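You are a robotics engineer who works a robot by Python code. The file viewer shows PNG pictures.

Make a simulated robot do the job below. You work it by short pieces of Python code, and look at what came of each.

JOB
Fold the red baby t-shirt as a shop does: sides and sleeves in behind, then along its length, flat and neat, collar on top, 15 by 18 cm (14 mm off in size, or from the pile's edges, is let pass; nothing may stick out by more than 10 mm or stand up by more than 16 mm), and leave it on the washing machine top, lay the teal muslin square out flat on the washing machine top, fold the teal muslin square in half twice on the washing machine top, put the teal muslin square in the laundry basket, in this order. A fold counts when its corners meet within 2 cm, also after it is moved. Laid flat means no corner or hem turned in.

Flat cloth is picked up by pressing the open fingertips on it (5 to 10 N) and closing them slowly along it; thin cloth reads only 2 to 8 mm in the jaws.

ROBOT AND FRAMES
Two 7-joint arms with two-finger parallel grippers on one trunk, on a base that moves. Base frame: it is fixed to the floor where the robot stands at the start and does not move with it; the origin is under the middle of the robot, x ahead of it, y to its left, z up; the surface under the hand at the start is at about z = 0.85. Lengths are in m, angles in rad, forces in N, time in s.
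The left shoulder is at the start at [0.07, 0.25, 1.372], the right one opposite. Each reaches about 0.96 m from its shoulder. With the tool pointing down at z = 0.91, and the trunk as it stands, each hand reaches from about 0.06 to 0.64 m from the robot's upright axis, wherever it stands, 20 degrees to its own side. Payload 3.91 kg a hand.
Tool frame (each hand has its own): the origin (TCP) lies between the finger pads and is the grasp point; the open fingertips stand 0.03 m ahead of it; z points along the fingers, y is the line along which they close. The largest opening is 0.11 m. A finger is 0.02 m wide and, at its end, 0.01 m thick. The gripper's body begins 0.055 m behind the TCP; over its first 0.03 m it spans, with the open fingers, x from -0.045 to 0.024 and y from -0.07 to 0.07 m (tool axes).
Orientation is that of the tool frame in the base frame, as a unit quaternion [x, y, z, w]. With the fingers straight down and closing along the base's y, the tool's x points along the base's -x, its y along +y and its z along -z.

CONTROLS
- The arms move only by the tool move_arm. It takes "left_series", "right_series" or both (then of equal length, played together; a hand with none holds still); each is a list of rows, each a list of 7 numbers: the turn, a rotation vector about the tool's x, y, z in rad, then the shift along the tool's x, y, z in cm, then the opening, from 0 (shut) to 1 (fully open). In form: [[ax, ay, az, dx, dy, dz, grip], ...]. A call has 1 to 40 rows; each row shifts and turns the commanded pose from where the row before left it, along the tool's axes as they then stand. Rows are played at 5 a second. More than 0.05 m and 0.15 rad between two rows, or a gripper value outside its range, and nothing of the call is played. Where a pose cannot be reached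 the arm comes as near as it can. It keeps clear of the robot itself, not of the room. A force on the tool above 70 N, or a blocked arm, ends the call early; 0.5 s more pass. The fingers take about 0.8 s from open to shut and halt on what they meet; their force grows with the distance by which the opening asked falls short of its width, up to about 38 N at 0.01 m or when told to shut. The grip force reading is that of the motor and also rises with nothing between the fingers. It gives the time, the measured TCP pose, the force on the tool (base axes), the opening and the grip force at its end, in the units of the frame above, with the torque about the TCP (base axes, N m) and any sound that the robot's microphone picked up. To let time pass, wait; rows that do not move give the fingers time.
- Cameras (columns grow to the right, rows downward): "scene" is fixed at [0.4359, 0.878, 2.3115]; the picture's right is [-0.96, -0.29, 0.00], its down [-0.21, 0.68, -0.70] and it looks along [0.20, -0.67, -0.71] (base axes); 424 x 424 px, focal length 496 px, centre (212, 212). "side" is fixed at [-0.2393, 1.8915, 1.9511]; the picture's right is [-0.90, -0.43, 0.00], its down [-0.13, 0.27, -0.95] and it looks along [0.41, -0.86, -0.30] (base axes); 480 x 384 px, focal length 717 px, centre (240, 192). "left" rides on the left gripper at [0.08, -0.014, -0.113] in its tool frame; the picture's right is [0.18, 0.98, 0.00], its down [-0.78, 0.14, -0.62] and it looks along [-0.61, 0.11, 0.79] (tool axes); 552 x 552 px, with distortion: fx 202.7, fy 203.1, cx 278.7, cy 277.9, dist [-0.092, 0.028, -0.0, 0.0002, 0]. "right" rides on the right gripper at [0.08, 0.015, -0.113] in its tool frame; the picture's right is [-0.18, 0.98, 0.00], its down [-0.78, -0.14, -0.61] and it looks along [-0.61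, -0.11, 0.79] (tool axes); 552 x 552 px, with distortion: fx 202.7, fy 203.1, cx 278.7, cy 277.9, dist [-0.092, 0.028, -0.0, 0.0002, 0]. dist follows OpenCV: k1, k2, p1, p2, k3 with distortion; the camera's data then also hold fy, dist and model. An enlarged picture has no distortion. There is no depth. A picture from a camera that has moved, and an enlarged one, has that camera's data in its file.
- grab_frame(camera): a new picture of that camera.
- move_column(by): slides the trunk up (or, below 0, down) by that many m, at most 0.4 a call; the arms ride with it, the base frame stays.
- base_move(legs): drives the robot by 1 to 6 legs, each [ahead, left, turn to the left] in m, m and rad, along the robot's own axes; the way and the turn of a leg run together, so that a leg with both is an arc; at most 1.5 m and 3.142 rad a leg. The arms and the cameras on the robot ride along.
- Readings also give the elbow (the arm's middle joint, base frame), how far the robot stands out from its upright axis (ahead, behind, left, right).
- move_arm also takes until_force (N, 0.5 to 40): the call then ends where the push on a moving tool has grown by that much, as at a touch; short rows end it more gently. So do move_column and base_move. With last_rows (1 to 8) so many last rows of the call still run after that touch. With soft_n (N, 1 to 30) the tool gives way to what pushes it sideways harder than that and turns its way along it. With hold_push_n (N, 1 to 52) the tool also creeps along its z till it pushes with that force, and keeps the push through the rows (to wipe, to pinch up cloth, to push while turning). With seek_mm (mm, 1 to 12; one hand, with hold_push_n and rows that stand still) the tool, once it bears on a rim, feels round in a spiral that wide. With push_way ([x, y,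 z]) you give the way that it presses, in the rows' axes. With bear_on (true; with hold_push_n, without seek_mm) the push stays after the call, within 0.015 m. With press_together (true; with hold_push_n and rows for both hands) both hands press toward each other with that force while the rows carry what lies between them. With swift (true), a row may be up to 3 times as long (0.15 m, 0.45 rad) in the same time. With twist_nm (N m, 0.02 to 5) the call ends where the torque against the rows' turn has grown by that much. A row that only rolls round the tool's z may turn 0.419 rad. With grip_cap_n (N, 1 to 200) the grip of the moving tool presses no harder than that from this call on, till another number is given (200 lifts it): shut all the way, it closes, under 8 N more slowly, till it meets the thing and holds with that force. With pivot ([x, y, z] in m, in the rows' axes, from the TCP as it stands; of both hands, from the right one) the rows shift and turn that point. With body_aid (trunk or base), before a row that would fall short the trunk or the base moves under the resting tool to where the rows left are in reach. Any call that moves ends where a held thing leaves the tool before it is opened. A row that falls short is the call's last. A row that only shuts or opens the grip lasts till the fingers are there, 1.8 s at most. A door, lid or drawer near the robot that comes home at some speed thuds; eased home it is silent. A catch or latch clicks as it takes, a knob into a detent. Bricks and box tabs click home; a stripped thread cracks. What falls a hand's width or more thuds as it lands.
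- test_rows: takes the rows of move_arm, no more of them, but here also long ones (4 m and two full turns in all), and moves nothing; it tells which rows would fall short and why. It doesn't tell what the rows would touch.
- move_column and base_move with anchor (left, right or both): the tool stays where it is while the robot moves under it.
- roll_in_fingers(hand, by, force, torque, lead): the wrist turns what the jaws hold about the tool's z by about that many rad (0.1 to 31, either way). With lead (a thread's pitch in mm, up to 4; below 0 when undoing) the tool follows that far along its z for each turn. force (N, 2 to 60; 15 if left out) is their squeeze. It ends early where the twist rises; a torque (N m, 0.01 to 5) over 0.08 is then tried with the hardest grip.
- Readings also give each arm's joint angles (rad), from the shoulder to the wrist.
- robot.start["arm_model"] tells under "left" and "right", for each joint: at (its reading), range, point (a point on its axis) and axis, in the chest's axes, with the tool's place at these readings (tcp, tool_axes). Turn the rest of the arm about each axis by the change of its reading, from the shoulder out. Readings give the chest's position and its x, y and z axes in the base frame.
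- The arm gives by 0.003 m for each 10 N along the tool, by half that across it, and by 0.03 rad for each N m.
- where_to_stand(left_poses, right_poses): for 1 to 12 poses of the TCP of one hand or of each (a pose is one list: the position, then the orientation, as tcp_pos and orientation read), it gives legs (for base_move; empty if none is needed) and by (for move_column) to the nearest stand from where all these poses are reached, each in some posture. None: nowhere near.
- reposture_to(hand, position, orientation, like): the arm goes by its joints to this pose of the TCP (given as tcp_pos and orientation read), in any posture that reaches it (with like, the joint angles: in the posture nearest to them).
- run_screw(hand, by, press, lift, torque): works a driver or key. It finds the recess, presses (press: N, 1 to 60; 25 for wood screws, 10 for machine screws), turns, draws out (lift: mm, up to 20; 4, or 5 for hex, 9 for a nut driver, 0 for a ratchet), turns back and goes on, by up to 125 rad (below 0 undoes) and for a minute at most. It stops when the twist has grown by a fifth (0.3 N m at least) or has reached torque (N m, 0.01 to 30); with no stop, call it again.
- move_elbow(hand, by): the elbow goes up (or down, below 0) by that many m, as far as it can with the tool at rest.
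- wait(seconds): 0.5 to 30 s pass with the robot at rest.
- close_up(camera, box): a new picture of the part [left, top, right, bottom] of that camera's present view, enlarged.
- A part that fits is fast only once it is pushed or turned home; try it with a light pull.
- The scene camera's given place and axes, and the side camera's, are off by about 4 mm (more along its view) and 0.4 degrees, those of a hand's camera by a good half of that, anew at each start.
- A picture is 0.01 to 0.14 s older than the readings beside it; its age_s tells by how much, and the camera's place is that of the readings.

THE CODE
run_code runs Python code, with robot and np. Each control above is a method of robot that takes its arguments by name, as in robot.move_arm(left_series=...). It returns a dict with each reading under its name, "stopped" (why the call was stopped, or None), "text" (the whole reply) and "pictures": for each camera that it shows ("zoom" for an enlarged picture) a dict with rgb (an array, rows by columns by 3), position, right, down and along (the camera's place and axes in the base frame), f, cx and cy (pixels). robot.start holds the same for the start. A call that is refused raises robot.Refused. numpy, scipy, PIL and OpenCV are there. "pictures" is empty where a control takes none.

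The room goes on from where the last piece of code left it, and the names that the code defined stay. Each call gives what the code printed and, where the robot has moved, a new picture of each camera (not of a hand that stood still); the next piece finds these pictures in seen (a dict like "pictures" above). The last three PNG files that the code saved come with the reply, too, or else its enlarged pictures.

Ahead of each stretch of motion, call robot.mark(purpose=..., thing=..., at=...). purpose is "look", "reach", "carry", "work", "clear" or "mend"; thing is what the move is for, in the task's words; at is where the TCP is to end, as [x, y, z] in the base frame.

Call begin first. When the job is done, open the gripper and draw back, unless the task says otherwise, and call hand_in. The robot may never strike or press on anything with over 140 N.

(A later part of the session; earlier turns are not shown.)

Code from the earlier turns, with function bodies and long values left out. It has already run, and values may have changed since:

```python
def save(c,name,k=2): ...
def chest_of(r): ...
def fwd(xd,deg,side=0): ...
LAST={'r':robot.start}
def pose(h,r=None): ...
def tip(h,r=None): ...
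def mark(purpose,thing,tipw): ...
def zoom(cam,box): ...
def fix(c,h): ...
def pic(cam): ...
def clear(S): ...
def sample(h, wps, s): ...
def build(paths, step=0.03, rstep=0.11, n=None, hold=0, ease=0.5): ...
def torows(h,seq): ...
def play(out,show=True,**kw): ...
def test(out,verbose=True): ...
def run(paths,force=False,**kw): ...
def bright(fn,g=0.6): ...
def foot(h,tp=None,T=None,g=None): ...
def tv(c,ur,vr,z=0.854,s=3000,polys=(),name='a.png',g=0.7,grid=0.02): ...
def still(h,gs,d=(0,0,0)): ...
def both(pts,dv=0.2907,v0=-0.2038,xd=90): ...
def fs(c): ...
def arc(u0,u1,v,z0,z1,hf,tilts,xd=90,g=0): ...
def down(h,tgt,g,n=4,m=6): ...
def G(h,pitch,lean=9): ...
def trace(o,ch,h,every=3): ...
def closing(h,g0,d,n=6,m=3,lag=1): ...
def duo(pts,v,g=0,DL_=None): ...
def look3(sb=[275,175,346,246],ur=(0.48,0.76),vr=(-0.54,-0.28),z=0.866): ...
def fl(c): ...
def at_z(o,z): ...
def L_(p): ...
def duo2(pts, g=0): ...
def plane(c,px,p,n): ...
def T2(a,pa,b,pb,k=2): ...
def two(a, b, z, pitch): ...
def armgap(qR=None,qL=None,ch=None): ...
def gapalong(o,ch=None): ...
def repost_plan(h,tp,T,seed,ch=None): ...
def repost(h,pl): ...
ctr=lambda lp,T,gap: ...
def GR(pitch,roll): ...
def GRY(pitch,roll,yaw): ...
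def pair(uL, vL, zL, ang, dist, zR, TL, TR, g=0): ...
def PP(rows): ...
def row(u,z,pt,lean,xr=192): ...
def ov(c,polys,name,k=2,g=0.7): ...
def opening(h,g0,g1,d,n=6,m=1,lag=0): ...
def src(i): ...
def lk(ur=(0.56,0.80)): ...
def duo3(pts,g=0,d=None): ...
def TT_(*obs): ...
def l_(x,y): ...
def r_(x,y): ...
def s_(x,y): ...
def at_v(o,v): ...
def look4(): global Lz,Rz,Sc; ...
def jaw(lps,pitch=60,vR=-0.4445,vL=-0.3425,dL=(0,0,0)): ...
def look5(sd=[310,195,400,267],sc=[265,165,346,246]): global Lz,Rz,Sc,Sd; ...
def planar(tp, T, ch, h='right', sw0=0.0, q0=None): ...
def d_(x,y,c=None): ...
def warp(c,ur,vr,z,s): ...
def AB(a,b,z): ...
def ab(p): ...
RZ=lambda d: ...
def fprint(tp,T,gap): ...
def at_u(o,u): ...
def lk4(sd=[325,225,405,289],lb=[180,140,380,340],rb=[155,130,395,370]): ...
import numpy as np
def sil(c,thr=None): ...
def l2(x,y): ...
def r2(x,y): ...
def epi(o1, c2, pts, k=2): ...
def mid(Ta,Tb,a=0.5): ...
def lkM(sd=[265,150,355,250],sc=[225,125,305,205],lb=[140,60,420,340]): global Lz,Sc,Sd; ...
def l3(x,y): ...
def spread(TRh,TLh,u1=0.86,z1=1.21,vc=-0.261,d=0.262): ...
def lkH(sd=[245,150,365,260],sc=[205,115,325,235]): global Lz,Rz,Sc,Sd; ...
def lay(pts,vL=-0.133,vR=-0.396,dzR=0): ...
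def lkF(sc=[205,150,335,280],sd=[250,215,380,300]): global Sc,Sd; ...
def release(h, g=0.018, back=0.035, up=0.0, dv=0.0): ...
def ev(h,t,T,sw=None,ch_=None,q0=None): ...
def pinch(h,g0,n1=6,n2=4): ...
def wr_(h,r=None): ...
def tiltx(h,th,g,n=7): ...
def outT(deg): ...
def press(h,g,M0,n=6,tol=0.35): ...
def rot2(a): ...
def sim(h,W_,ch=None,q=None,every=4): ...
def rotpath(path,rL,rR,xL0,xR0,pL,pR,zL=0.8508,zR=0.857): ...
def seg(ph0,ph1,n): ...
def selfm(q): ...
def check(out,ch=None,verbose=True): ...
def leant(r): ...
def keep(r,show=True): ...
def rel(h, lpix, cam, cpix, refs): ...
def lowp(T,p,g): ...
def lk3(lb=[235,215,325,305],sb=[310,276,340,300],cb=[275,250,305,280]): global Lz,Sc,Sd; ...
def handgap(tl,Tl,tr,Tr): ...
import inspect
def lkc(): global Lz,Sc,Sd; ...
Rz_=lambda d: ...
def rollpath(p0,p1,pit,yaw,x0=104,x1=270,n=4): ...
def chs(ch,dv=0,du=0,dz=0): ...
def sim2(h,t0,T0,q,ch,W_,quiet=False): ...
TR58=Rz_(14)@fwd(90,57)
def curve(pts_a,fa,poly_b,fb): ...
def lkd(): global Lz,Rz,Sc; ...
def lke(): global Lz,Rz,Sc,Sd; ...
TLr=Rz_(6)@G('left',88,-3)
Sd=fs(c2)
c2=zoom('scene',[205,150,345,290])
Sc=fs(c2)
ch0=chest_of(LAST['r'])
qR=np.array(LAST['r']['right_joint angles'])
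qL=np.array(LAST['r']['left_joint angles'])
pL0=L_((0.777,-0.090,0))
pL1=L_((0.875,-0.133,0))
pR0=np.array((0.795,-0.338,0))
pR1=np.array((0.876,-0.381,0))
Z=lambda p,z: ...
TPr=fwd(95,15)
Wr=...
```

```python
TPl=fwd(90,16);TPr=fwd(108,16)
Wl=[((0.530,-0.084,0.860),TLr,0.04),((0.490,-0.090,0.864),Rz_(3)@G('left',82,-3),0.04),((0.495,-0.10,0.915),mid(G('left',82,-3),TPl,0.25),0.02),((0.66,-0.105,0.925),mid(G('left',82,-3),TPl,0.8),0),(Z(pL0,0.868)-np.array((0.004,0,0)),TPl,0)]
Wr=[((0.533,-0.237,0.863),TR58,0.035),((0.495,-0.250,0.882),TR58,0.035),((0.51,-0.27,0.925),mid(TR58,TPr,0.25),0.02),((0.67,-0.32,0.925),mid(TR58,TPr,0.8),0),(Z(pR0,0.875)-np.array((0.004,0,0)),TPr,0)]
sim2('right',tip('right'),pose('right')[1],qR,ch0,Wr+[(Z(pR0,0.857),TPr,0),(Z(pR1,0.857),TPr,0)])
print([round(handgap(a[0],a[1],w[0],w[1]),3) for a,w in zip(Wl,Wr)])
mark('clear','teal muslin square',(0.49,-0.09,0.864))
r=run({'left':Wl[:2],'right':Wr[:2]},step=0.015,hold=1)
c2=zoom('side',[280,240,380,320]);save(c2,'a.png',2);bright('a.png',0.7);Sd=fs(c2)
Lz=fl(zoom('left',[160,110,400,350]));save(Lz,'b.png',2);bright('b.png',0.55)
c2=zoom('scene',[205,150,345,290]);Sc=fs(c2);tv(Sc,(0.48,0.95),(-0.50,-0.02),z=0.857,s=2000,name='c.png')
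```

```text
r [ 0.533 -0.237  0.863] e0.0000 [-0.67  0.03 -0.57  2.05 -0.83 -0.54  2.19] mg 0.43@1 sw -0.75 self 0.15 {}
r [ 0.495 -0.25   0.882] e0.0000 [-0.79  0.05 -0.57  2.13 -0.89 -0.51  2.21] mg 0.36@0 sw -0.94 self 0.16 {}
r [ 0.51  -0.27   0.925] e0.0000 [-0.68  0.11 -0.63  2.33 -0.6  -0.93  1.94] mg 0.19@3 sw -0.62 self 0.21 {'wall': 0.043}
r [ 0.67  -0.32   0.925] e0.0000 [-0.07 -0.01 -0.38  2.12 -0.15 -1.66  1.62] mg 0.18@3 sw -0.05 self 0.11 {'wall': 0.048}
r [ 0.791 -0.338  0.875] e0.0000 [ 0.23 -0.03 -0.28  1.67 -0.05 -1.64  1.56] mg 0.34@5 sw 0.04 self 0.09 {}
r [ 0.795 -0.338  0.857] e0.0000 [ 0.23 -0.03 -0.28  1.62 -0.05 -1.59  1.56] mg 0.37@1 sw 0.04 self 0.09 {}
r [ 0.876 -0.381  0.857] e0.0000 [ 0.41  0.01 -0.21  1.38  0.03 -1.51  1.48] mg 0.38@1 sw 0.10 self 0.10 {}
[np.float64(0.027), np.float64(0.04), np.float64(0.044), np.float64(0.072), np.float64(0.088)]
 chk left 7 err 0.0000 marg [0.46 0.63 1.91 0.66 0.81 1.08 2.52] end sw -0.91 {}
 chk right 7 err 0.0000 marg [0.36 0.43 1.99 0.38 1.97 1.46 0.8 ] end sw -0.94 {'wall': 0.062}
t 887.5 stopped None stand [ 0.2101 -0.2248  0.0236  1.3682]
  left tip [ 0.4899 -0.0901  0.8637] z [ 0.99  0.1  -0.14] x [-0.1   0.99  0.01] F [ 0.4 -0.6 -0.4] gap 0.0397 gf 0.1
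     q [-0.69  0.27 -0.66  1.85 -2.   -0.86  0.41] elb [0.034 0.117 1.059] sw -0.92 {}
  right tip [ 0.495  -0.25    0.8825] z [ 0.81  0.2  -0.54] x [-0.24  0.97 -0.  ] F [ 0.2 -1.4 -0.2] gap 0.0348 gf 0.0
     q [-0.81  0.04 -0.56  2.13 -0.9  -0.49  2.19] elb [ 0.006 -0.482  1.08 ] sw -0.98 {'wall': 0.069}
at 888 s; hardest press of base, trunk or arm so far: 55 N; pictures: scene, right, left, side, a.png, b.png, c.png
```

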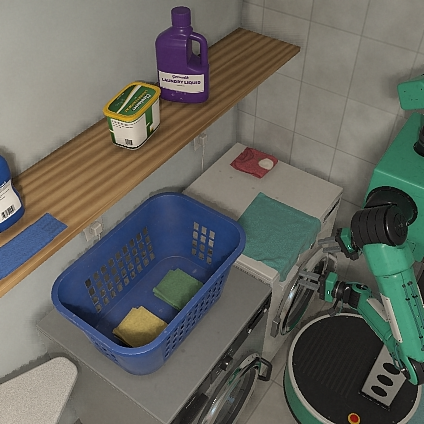

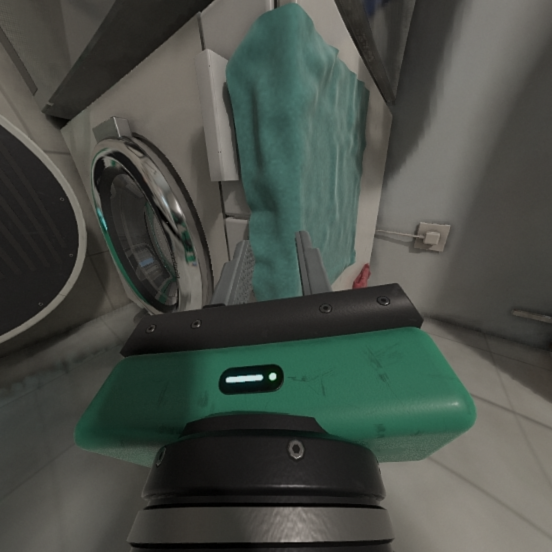

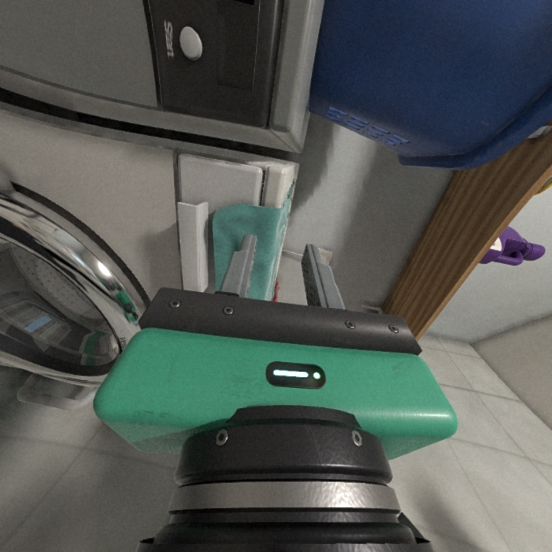

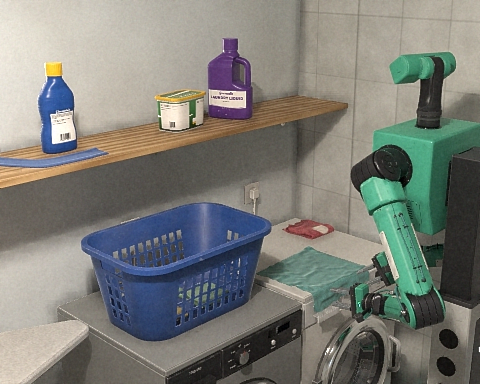

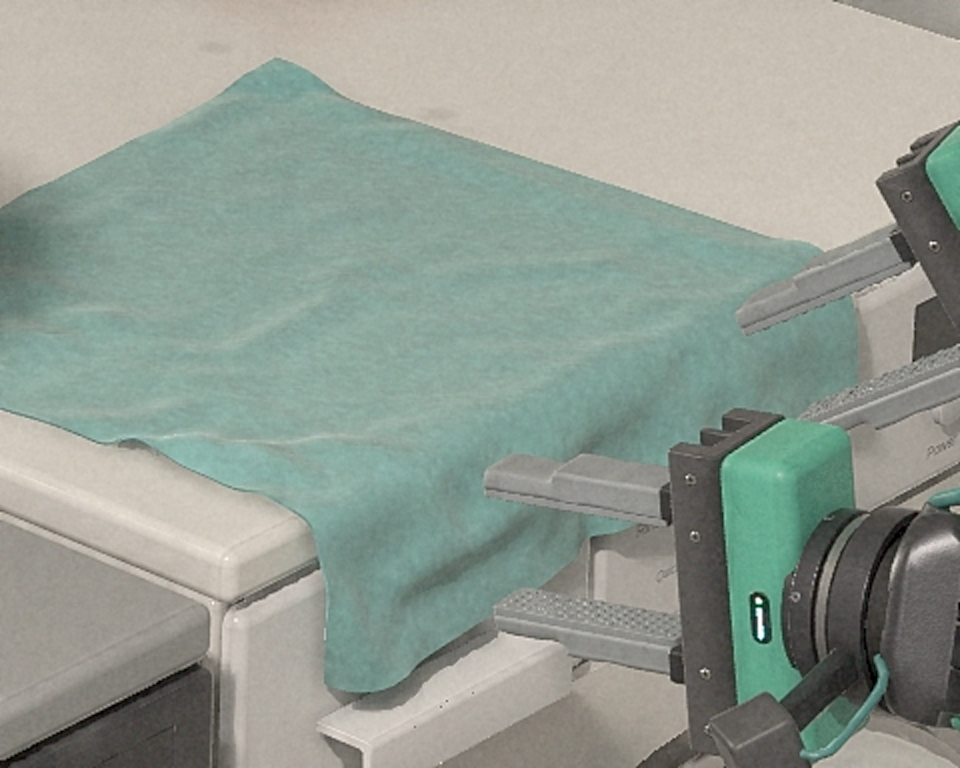

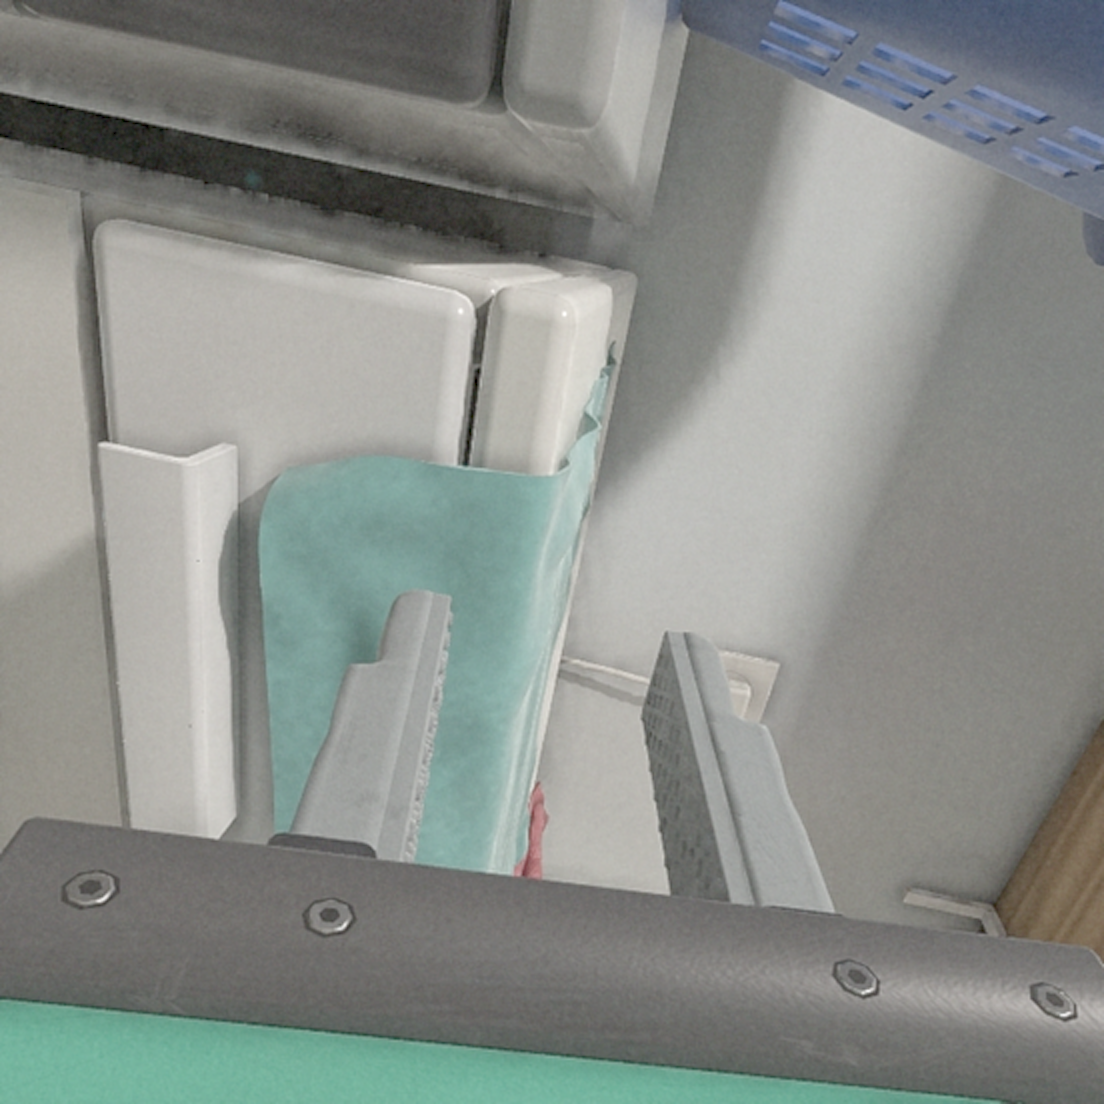

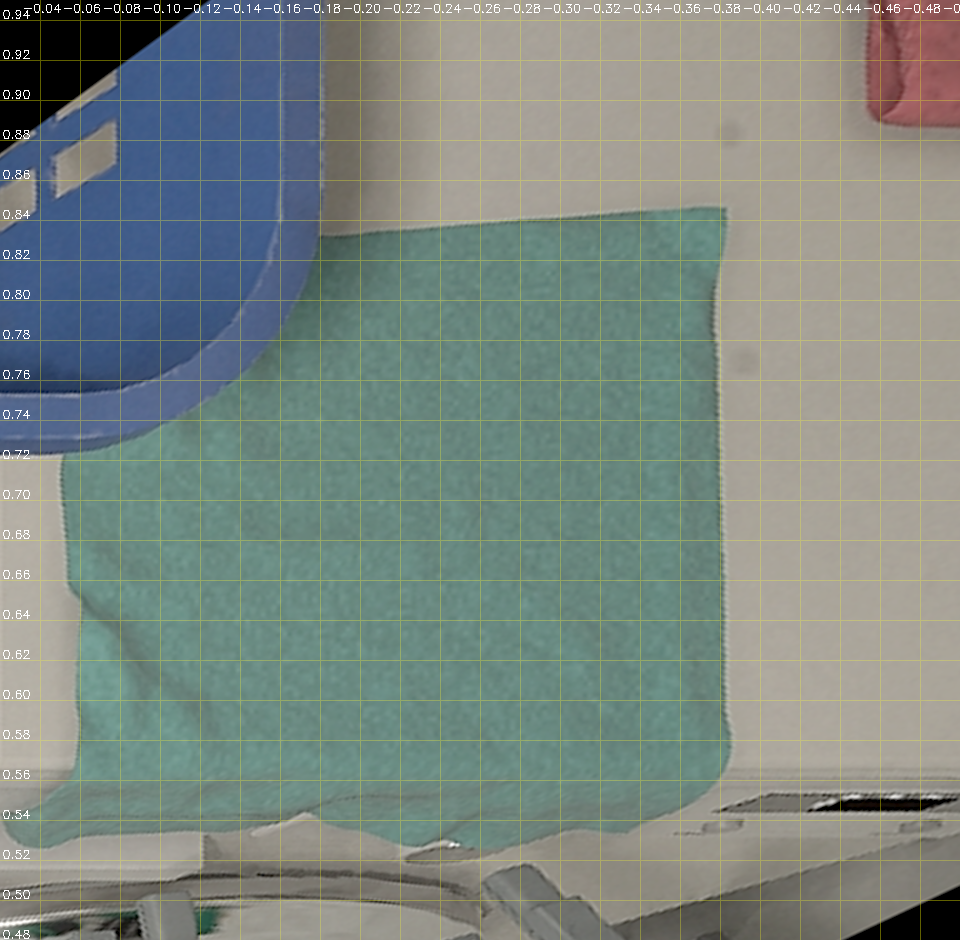

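```python
mark('reach','teal muslin square',Z(pL0,0.851))
r=run({'left':Wl[2:],'right':Wr[2:]},hold=0)
r=run({'left':[(Z(pL0,0.8525),TPl,0)],'right':[(Z(pR0,0.859),TPr,0)]},step=0.008,hold=1)
c2=zoom('side',[250,215,380,319]);save(c2,'a.png',2);bright('a.png',0.7);Sd=fs(c2)
```

```text
chk left 16 err 0.0000 marg [0.35 0.38 1.93 0.22 0.94 0.36 1.76] end sw 0.06 {'basket': 0.033}
 chk right 16 err 0.0000 marg [0.37 0.36 1.94 0.17 2.04 0.32 0.87] end sw 0.03 {'wall': 0.048}
  chest margin right 0.08 (start 0.16)
t 892.3 stopped None stand [ 0.2101 -0.2248  0.0236  1.3679]
  left tip [ 0.766  -0.1003  0.8673] z [ 0.28  0.   -0.96] x [-0.  1.  0.] F [ 0.  -0.1 -0.1] gap 0.0 gf 29.2
     q [ 0.17 -0.09 -0.28  1.72 -0.12 -1.63 -1.33] elb [ 0.357 -0.01   0.979] sw -0.05 {'basket': 0.033, 'top': 0.073}
  right tip [ 0.791  -0.3376  0.8738] z [ 0.27 -0.   -0.96] x [-0.3   0.95 -0.09] F [-0.4  0.2 -0.4] gap 0.0 gf 29.8
     q [ 0.22 -0.05 -0.27  1.69 -0.07 -1.64  1.54] elb [ 0.389 -0.445  0.983] sw 0.02 {'wall': 0.08}
 chk left 4 err 0.0000 marg [1.32 0.31 2.29 0.82 2.75 0.39 1.67] end sw -0.05 {'basket': 0.034, 'top': 0.057}
 chk right 4 err 0.0000 marg [1.38 0.36 2.3  0.85 2.8  0.38 1.46] end sw 0.02 {'top': 0.065}
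  chest margin left 0.03 (start 0.03)
  chest margin right 0.07 (start 0.07)
t 893.4 stopped None stand [ 0.2101 -0.2248  0.0236  1.3681]
  left tip [ 0.7688 -0.101   0.8531] z [ 0.28  0.   -0.96] x [-0.  1.  0.] F [-0.4 -0.   2. ] gap 0.0 gf 29.6
     q [ 0.17 -0.09 -0.28  1.68 -0.11 -1.59 -1.32] elb [ 0.358 -0.009  0.979] sw -0.04 {'basket': 0.036, 'top': 0.059}
  right tip [ 0.795  -0.338   0.8604] z [ 0.27 -0.   -0.96] x [-0.3   0.95 -0.09] F [-1.2  0.3  3.5] gap 0.0 gf 29.8
     q [ 0.22 -0.05 -0.27  1.65 -0.07 -1.6   1.54] elb [ 0.389 -0.445  0.983] sw 0.02 {'wall': 0.08, 'top': 0.069}
at 893 s; hardest press of base, trunk or arm so far: 55 N; pictures: scene, right, left, side, a.png
```

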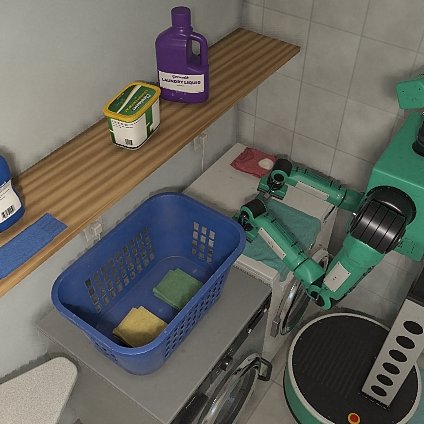

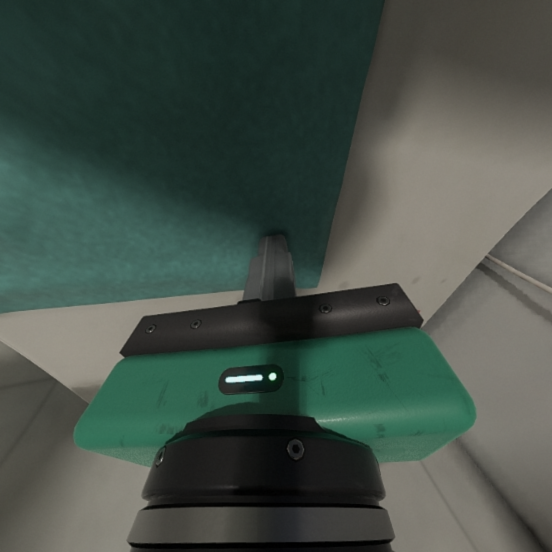

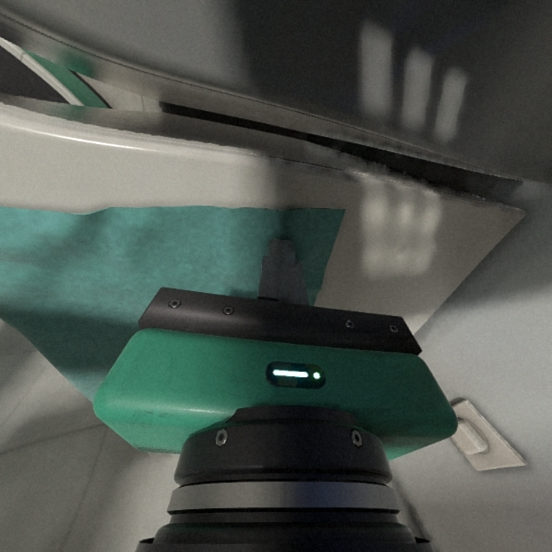

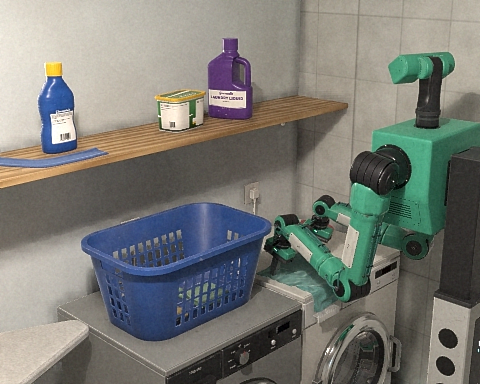

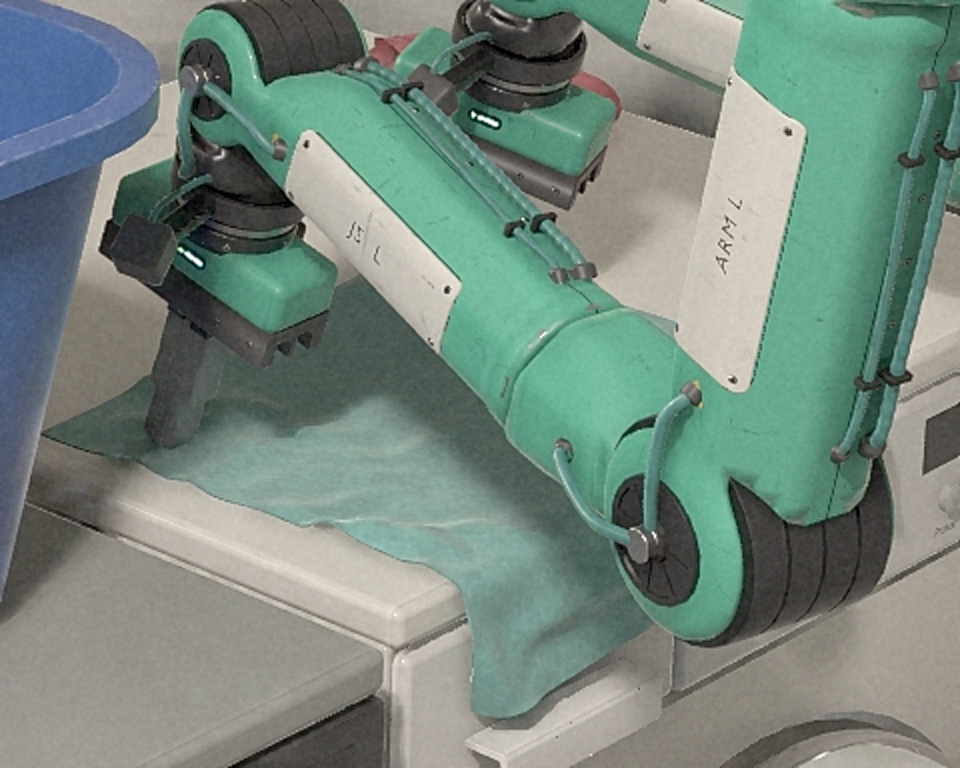

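```python
TPl2=fwd(80,20);TPr2=fwd(106,16)
mark('work','teal muslin square',Z(pL1,0.851))
r=play({'left':still('left',[0]*3),'right':still('right',[0]*3)},hold_push_n=6)
zl=tip('left')[2]-0.0005;zr=tip('right')[2]-0.0005
r=run({'left':[(Z(pL1,zl),TPl2,0)],'right':[(Z(pR1,zr),TPr2,0)]},step=0.010,hold=1,hold_push_n=6)
c2=zoom('side',[250,215,380,319]);save(c2,'a.png',2);bright('a.png',0.7);Sd=fs(c2)
```

```text
t 894.1 stopped None stand [ 0.2101 -0.2248  0.0236  1.3682]
  left tip [ 0.7692 -0.1011  0.853 ] z [ 0.28  0.   -0.96] x [-0.  1.  0.] F [-1.3  0.8  7.4] gap 0.0 gf 29.4
     q [ 0.17 -0.09 -0.28  1.67 -0.11 -1.59 -1.32] elb [ 0.358 -0.01   0.979] sw -0.04 {'basket': 0.035, 'top': 0.059}
  right tip [ 0.7955 -0.3376  0.8604] z [ 0.27 -0.   -0.96] x [-0.3   0.95 -0.09] F [-1.6  0.1  5.4] gap 0.0 gf 28.9
     q [ 0.22 -0.05 -0.27  1.64 -0.07 -1.6   1.54] elb [ 0.39  -0.444  0.983] sw 0.02 {'top': 0.068}
 chk left 14 err 0.0000 marg [1.34 0.27 2.23 0.87 2.75 0.43 1.59] end sw 0.02 {'basket': 0.039, 'top': 0.051}
 chk right 14 err 0.0000 marg [1.39 0.36 2.3  0.89 2.8  0.41 1.46] end sw 0.07 {'top': 0.066}
  chest margin left 0.02 (start 0.03)
  chest margin right 0.07 (start 0.07)
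t 897.3 stopped None stand [ 0.2101 -0.2248  0.0236  1.368 ]
  left tip [ 0.8662 -0.1443  0.8539] z [ 0.34 -0.   -0.94] x [0.17 0.98 0.06] F [-0.6 -0.   3.5] gap 0.0 gf 29.7
     q [ 0.4  -0.12 -0.35  1.36 -0.08 -1.44 -1.4 ] elb [ 0.444 -0.02   1.01 ] sw 0.04 {'basket': 0.079, 'top': 0.054}
  right tip [ 0.8755 -0.381   0.8603] z [ 0.28  0.   -0.96] x [-0.27  0.96 -0.07] F [-0.2  1.2  3.8] gap 0.0 gf 29.4
     q [ 0.39 -0.02 -0.18  1.42 -0.   -1.53  1.49] elb [ 0.455 -0.456  1.007] sw 0.06 {'wall': 0.08, 'top': 0.067}
at 897 s; hardest press of base, trunk or arm so far: 55 N; pictures: scene, right, left, side, a.png
```

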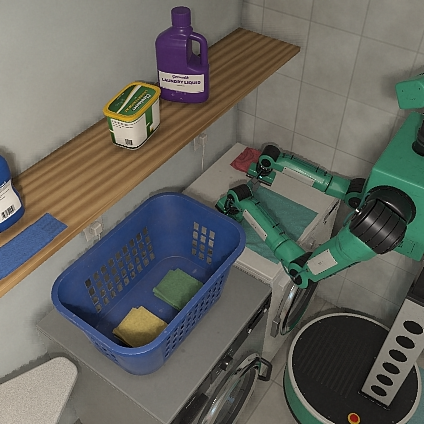

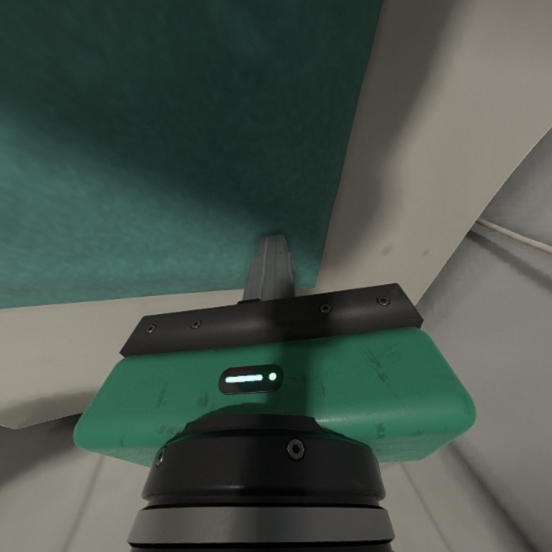

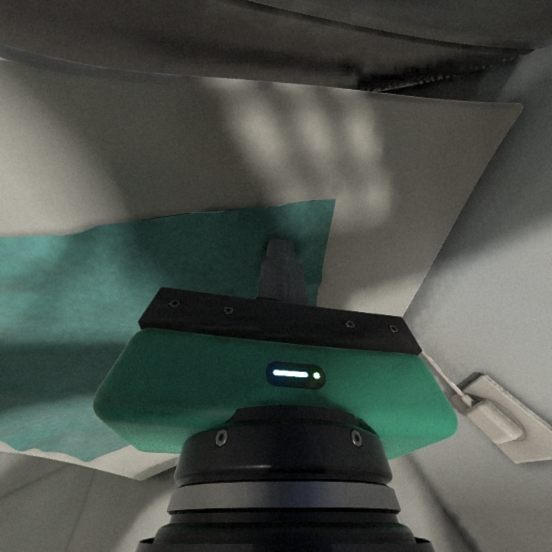

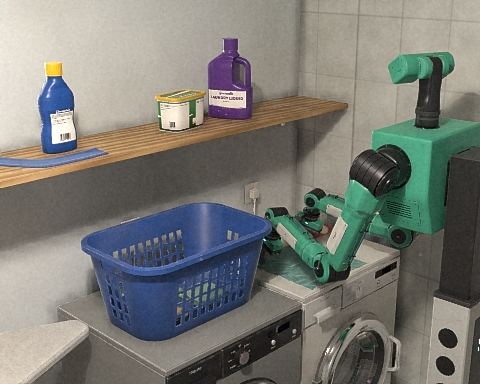

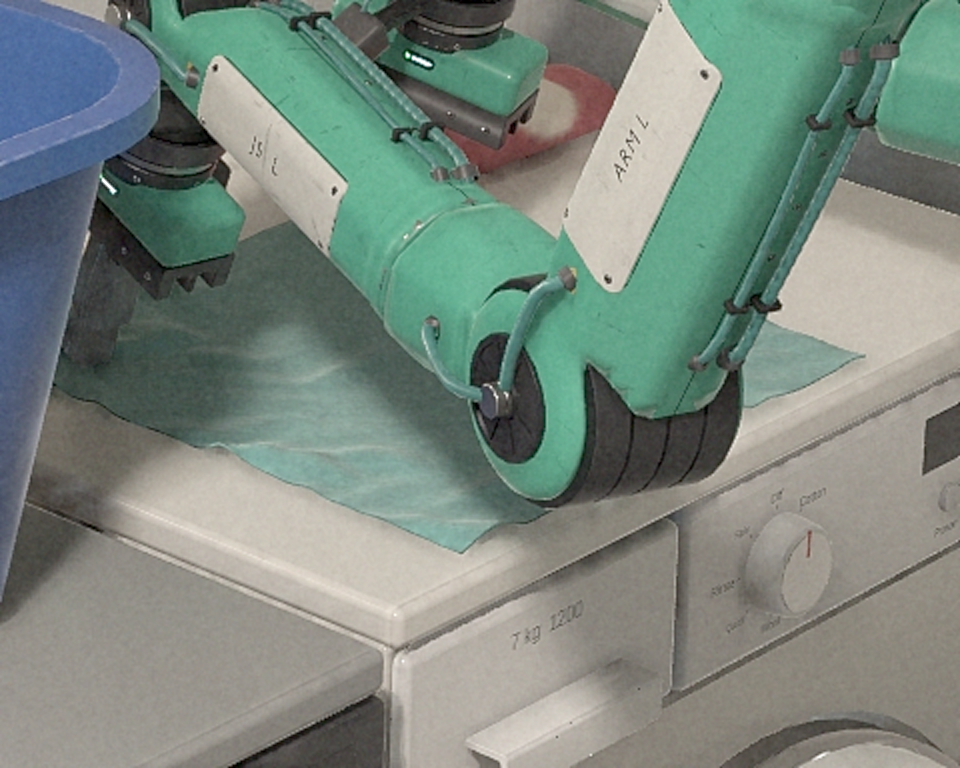

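```python
mark('clear','teal muslin square',(0.56,-0.13,0.94))
Wl=[((0.858,-0.143,0.885),TPl2,0),((0.72,-0.135,0.925),fwd(84,26),0),((0.575,-0.13,0.925),fwd(88,35),0)]
Wr=[((0.868,-0.381,0.89),TPr2,0),((0.72,-0.382,0.93),fwd(98,22),0),((0.585,-0.385,0.925),fwd(88,30),0)]
ch0=chest_of(LAST['r']);qR=np.array(LAST['r']['right_joint angles']);qL=np.array(LAST['r']['left_joint angles'])
sim2('left',tip('left'),pose('left')[1],qL,ch0,Wl);sim2('right',tip('right'),pose('right')[1],qR,ch0,Wr)
r=run({'left':Wl,'right':Wr},hold=1)
if r:
    c2=zoom('side',[245,215,375,319]);save(c2,'a.png',2);bright('a.png',0.7);Sd=fs(c2)
    c2=zoom('scene',[200,140,345,285]);Sc=fs(c2);tv(Sc,(0.54,0.98),(-0.50,-0.04),z=0.857,s=2200,name='c.png')
    tv(Sd,(0.54,0.98),(-0.50,-0.04),z=0.857,s=2200,name='b.png')
```

```text
l [ 0.858 -0.143  0.885] e0.0000 [ 0.4  -0.12 -0.35  1.44 -0.09 -1.52 -1.41] mg 0.28@1 sw 0.03 self 0.07 {}
l [ 0.72  -0.135  0.925] e0.0000 [ 0.05 -0.06 -0.44  1.97 -0.21 -1.62 -1.32] mg 0.29@1 sw -0.04 self 0.03 {}
l [ 0.575 -0.13   0.925] e0.0000 [-0.37  0.06 -0.6   2.29 -0.45 -1.4  -1.14] mg 0.22@3 sw -0.23 self 0.07 {}
r [ 0.868 -0.381  0.89 ] e0.0000 [ 0.4  -0.02 -0.17  1.49 -0.01 -1.61  1.49] mg 0.38@1 sw 0.06 self 0.17 {}
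r [ 0.72  -0.382  0.93 ] e0.0000 [ 0.03 -0.03 -0.2   2.05 -0.11 -1.71  1.62] mg 0.30@5 sw -0.03 self 0.09 {}
r [ 0.585 -0.385  0.925] e0.0000 [-0.44 -0.03 -0.26  2.37 -0.25 -1.43  1.79] mg 0.14@3 sw -0.21 self 0.09 {}
 chk left 15 err 0.0000 marg [0.78 0.28 1.97 0.22 2.41 0.38 1.59] end sw -0.23 {'basket': 0.061, 'top': 0.069}
 chk right 15 err 0.0000 marg [0.71 0.37 2.3  0.14 2.62 0.29 1.21] end sw -0.21 {}
  chest margin left 0.03 (start 0.07)
t 900.7 stopped None stand [ 0.2101 -0.2248  0.0236  1.3689]
  left tip [ 0.5757 -0.1293  0.9239] z [ 0.58 -0.   -0.82] x [0.03 1.   0.02] F [-0.1  0.1  0.4] gap 0.0 gf 29.3
     q [-0.38  0.07 -0.6   2.29 -0.44 -1.39 -1.13] elb [0.14  0.043 0.991] sw -0.23 {}
  right tip [ 0.5849 -0.3838  0.9236] z [ 0.5   0.   -0.87] x [0.03 1.   0.02] F [ 0.3 -0.5 -0.6] gap 0.0 gf 29.6
     q [-0.44 -0.03 -0.27  2.37 -0.25 -1.43  1.8 ] elb [ 0.13  -0.457  1.   ] sw -0.22 {'wall': 0.08}
at 901 s; hardest press of base, trunk or arm so far: 55 N; pictures: scene, right, left, side, a.png, c.png, b.png
```

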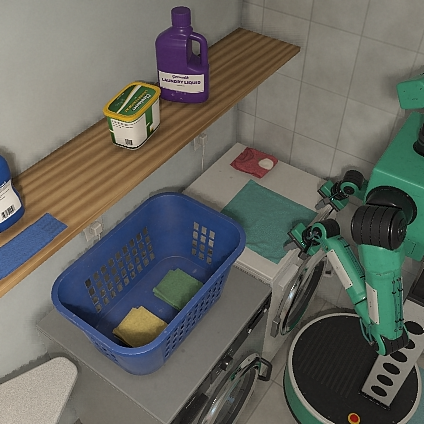

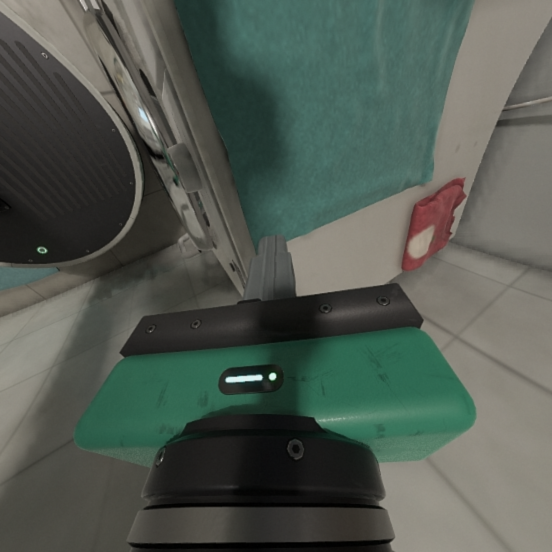

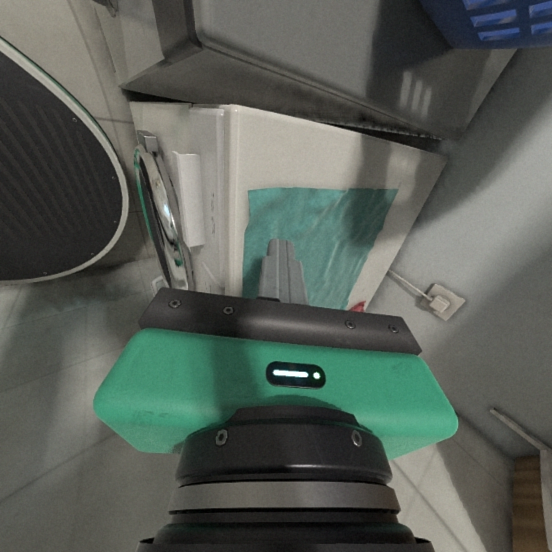

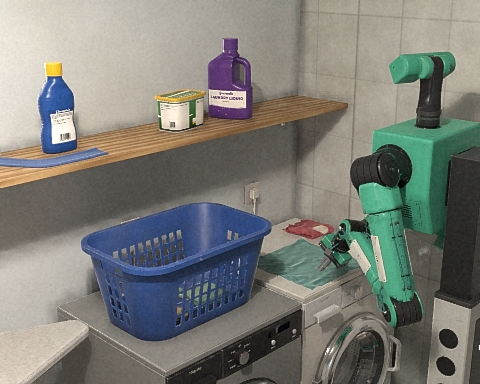

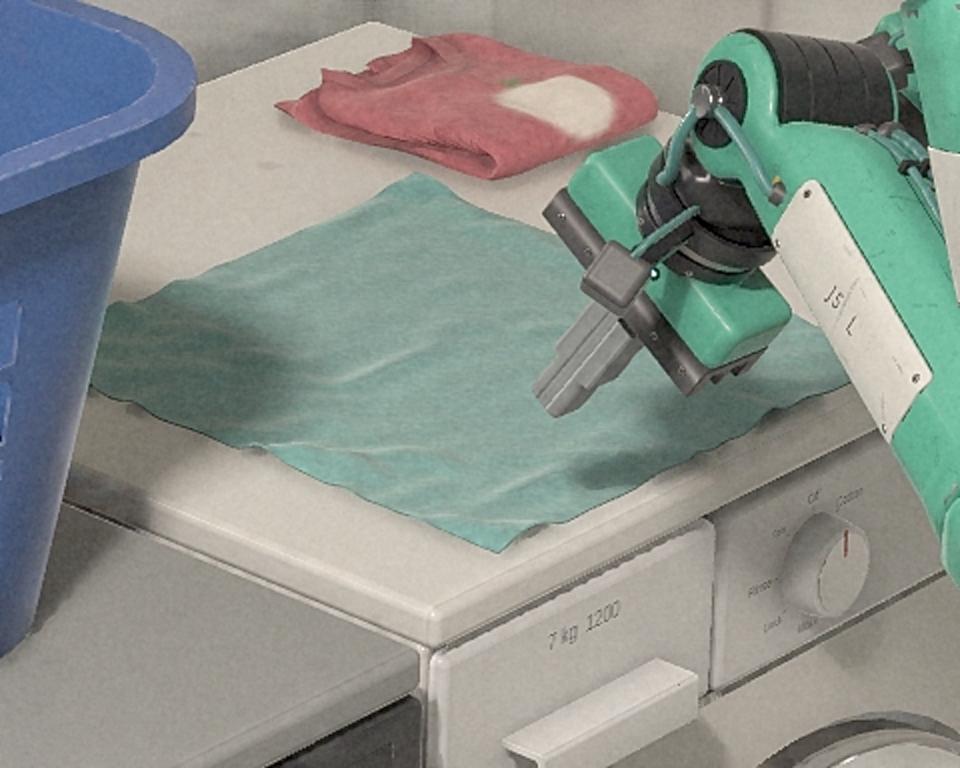

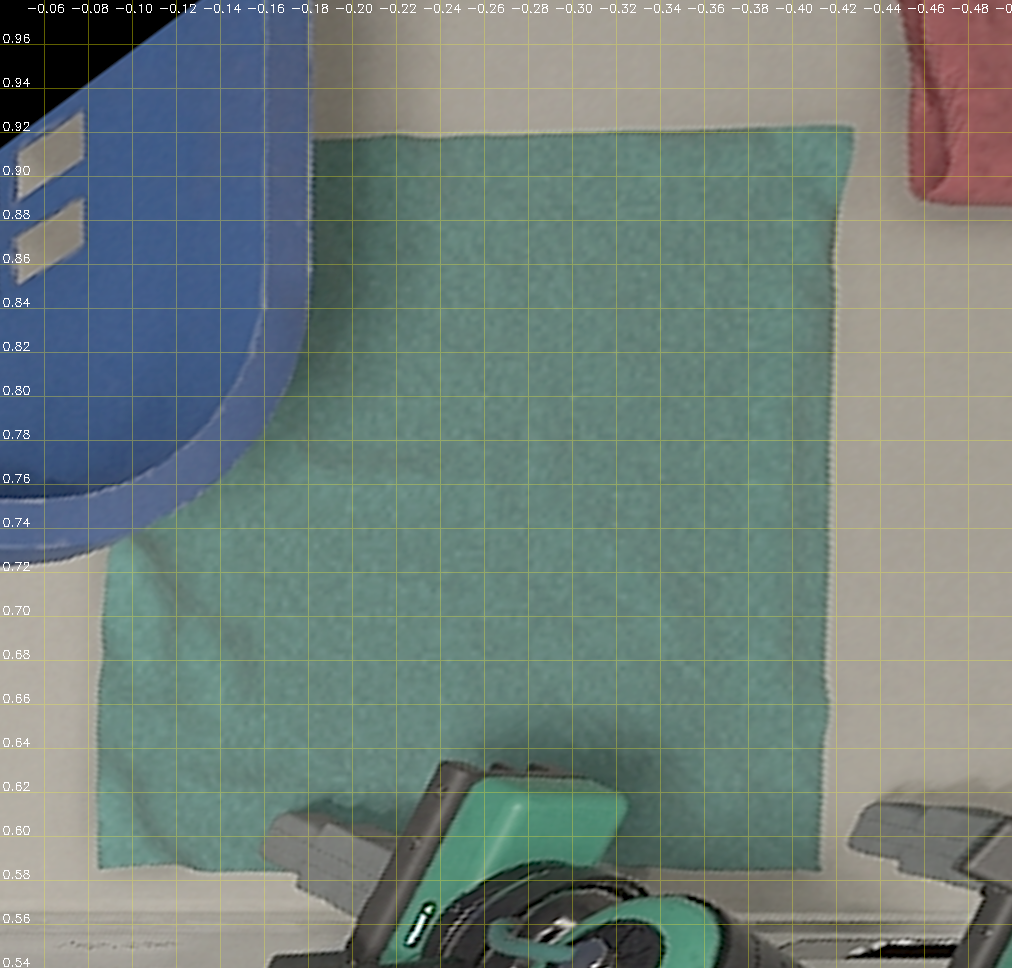

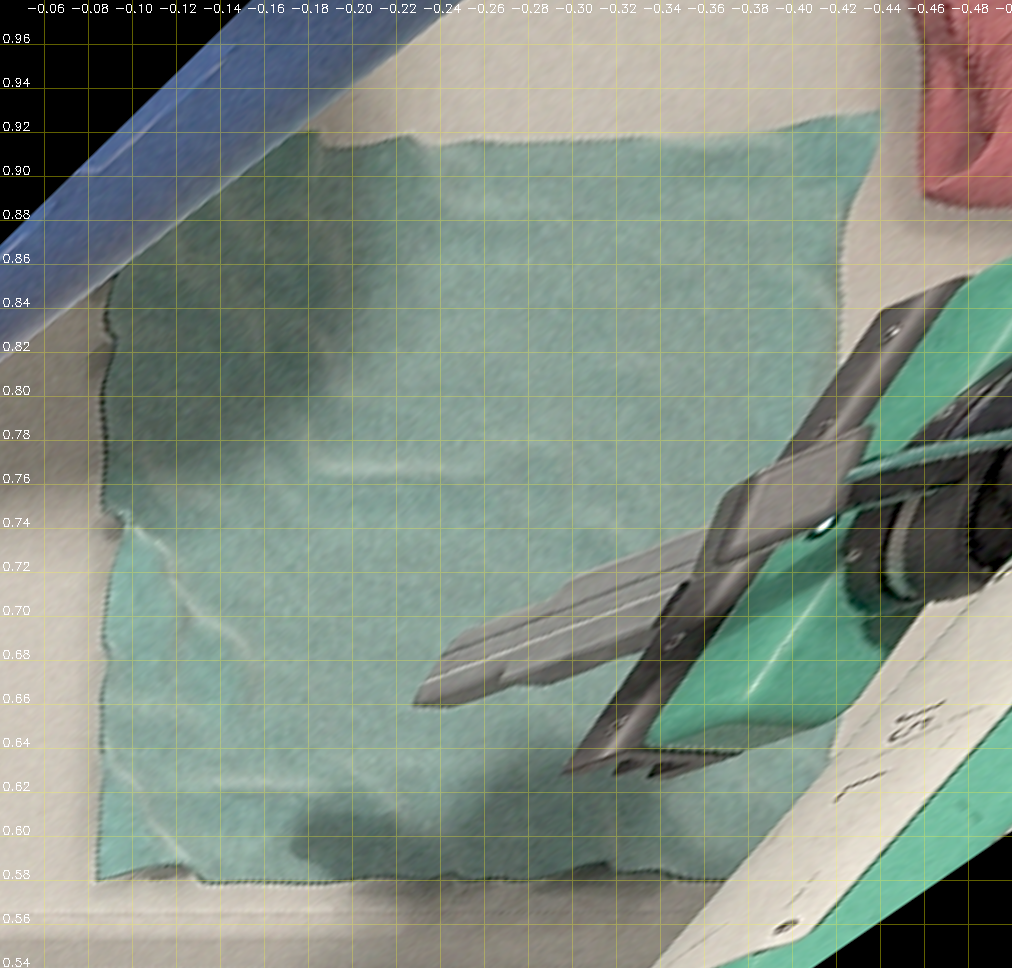

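```python
r=keep(robot.wait(seconds=2.0),False)
Lz=fl(zoom('left',[225,150,425,350]));save(Lz,'a.png',2);bright('a.png',0.6)
Rz=zoom('right',[330,110,490,270]);save(Rz,'b.png',2);bright('b.png',0.6)
c=zoom('side',[285,228,325,260]);save(c,'c.png',2);bright('c.png',0.6);Sd=fs(c)
```

```text
at 903 s; hardest press of base, trunk or arm so far: 55 N; pictures: scene, side, a.png, b.png, c.png
```

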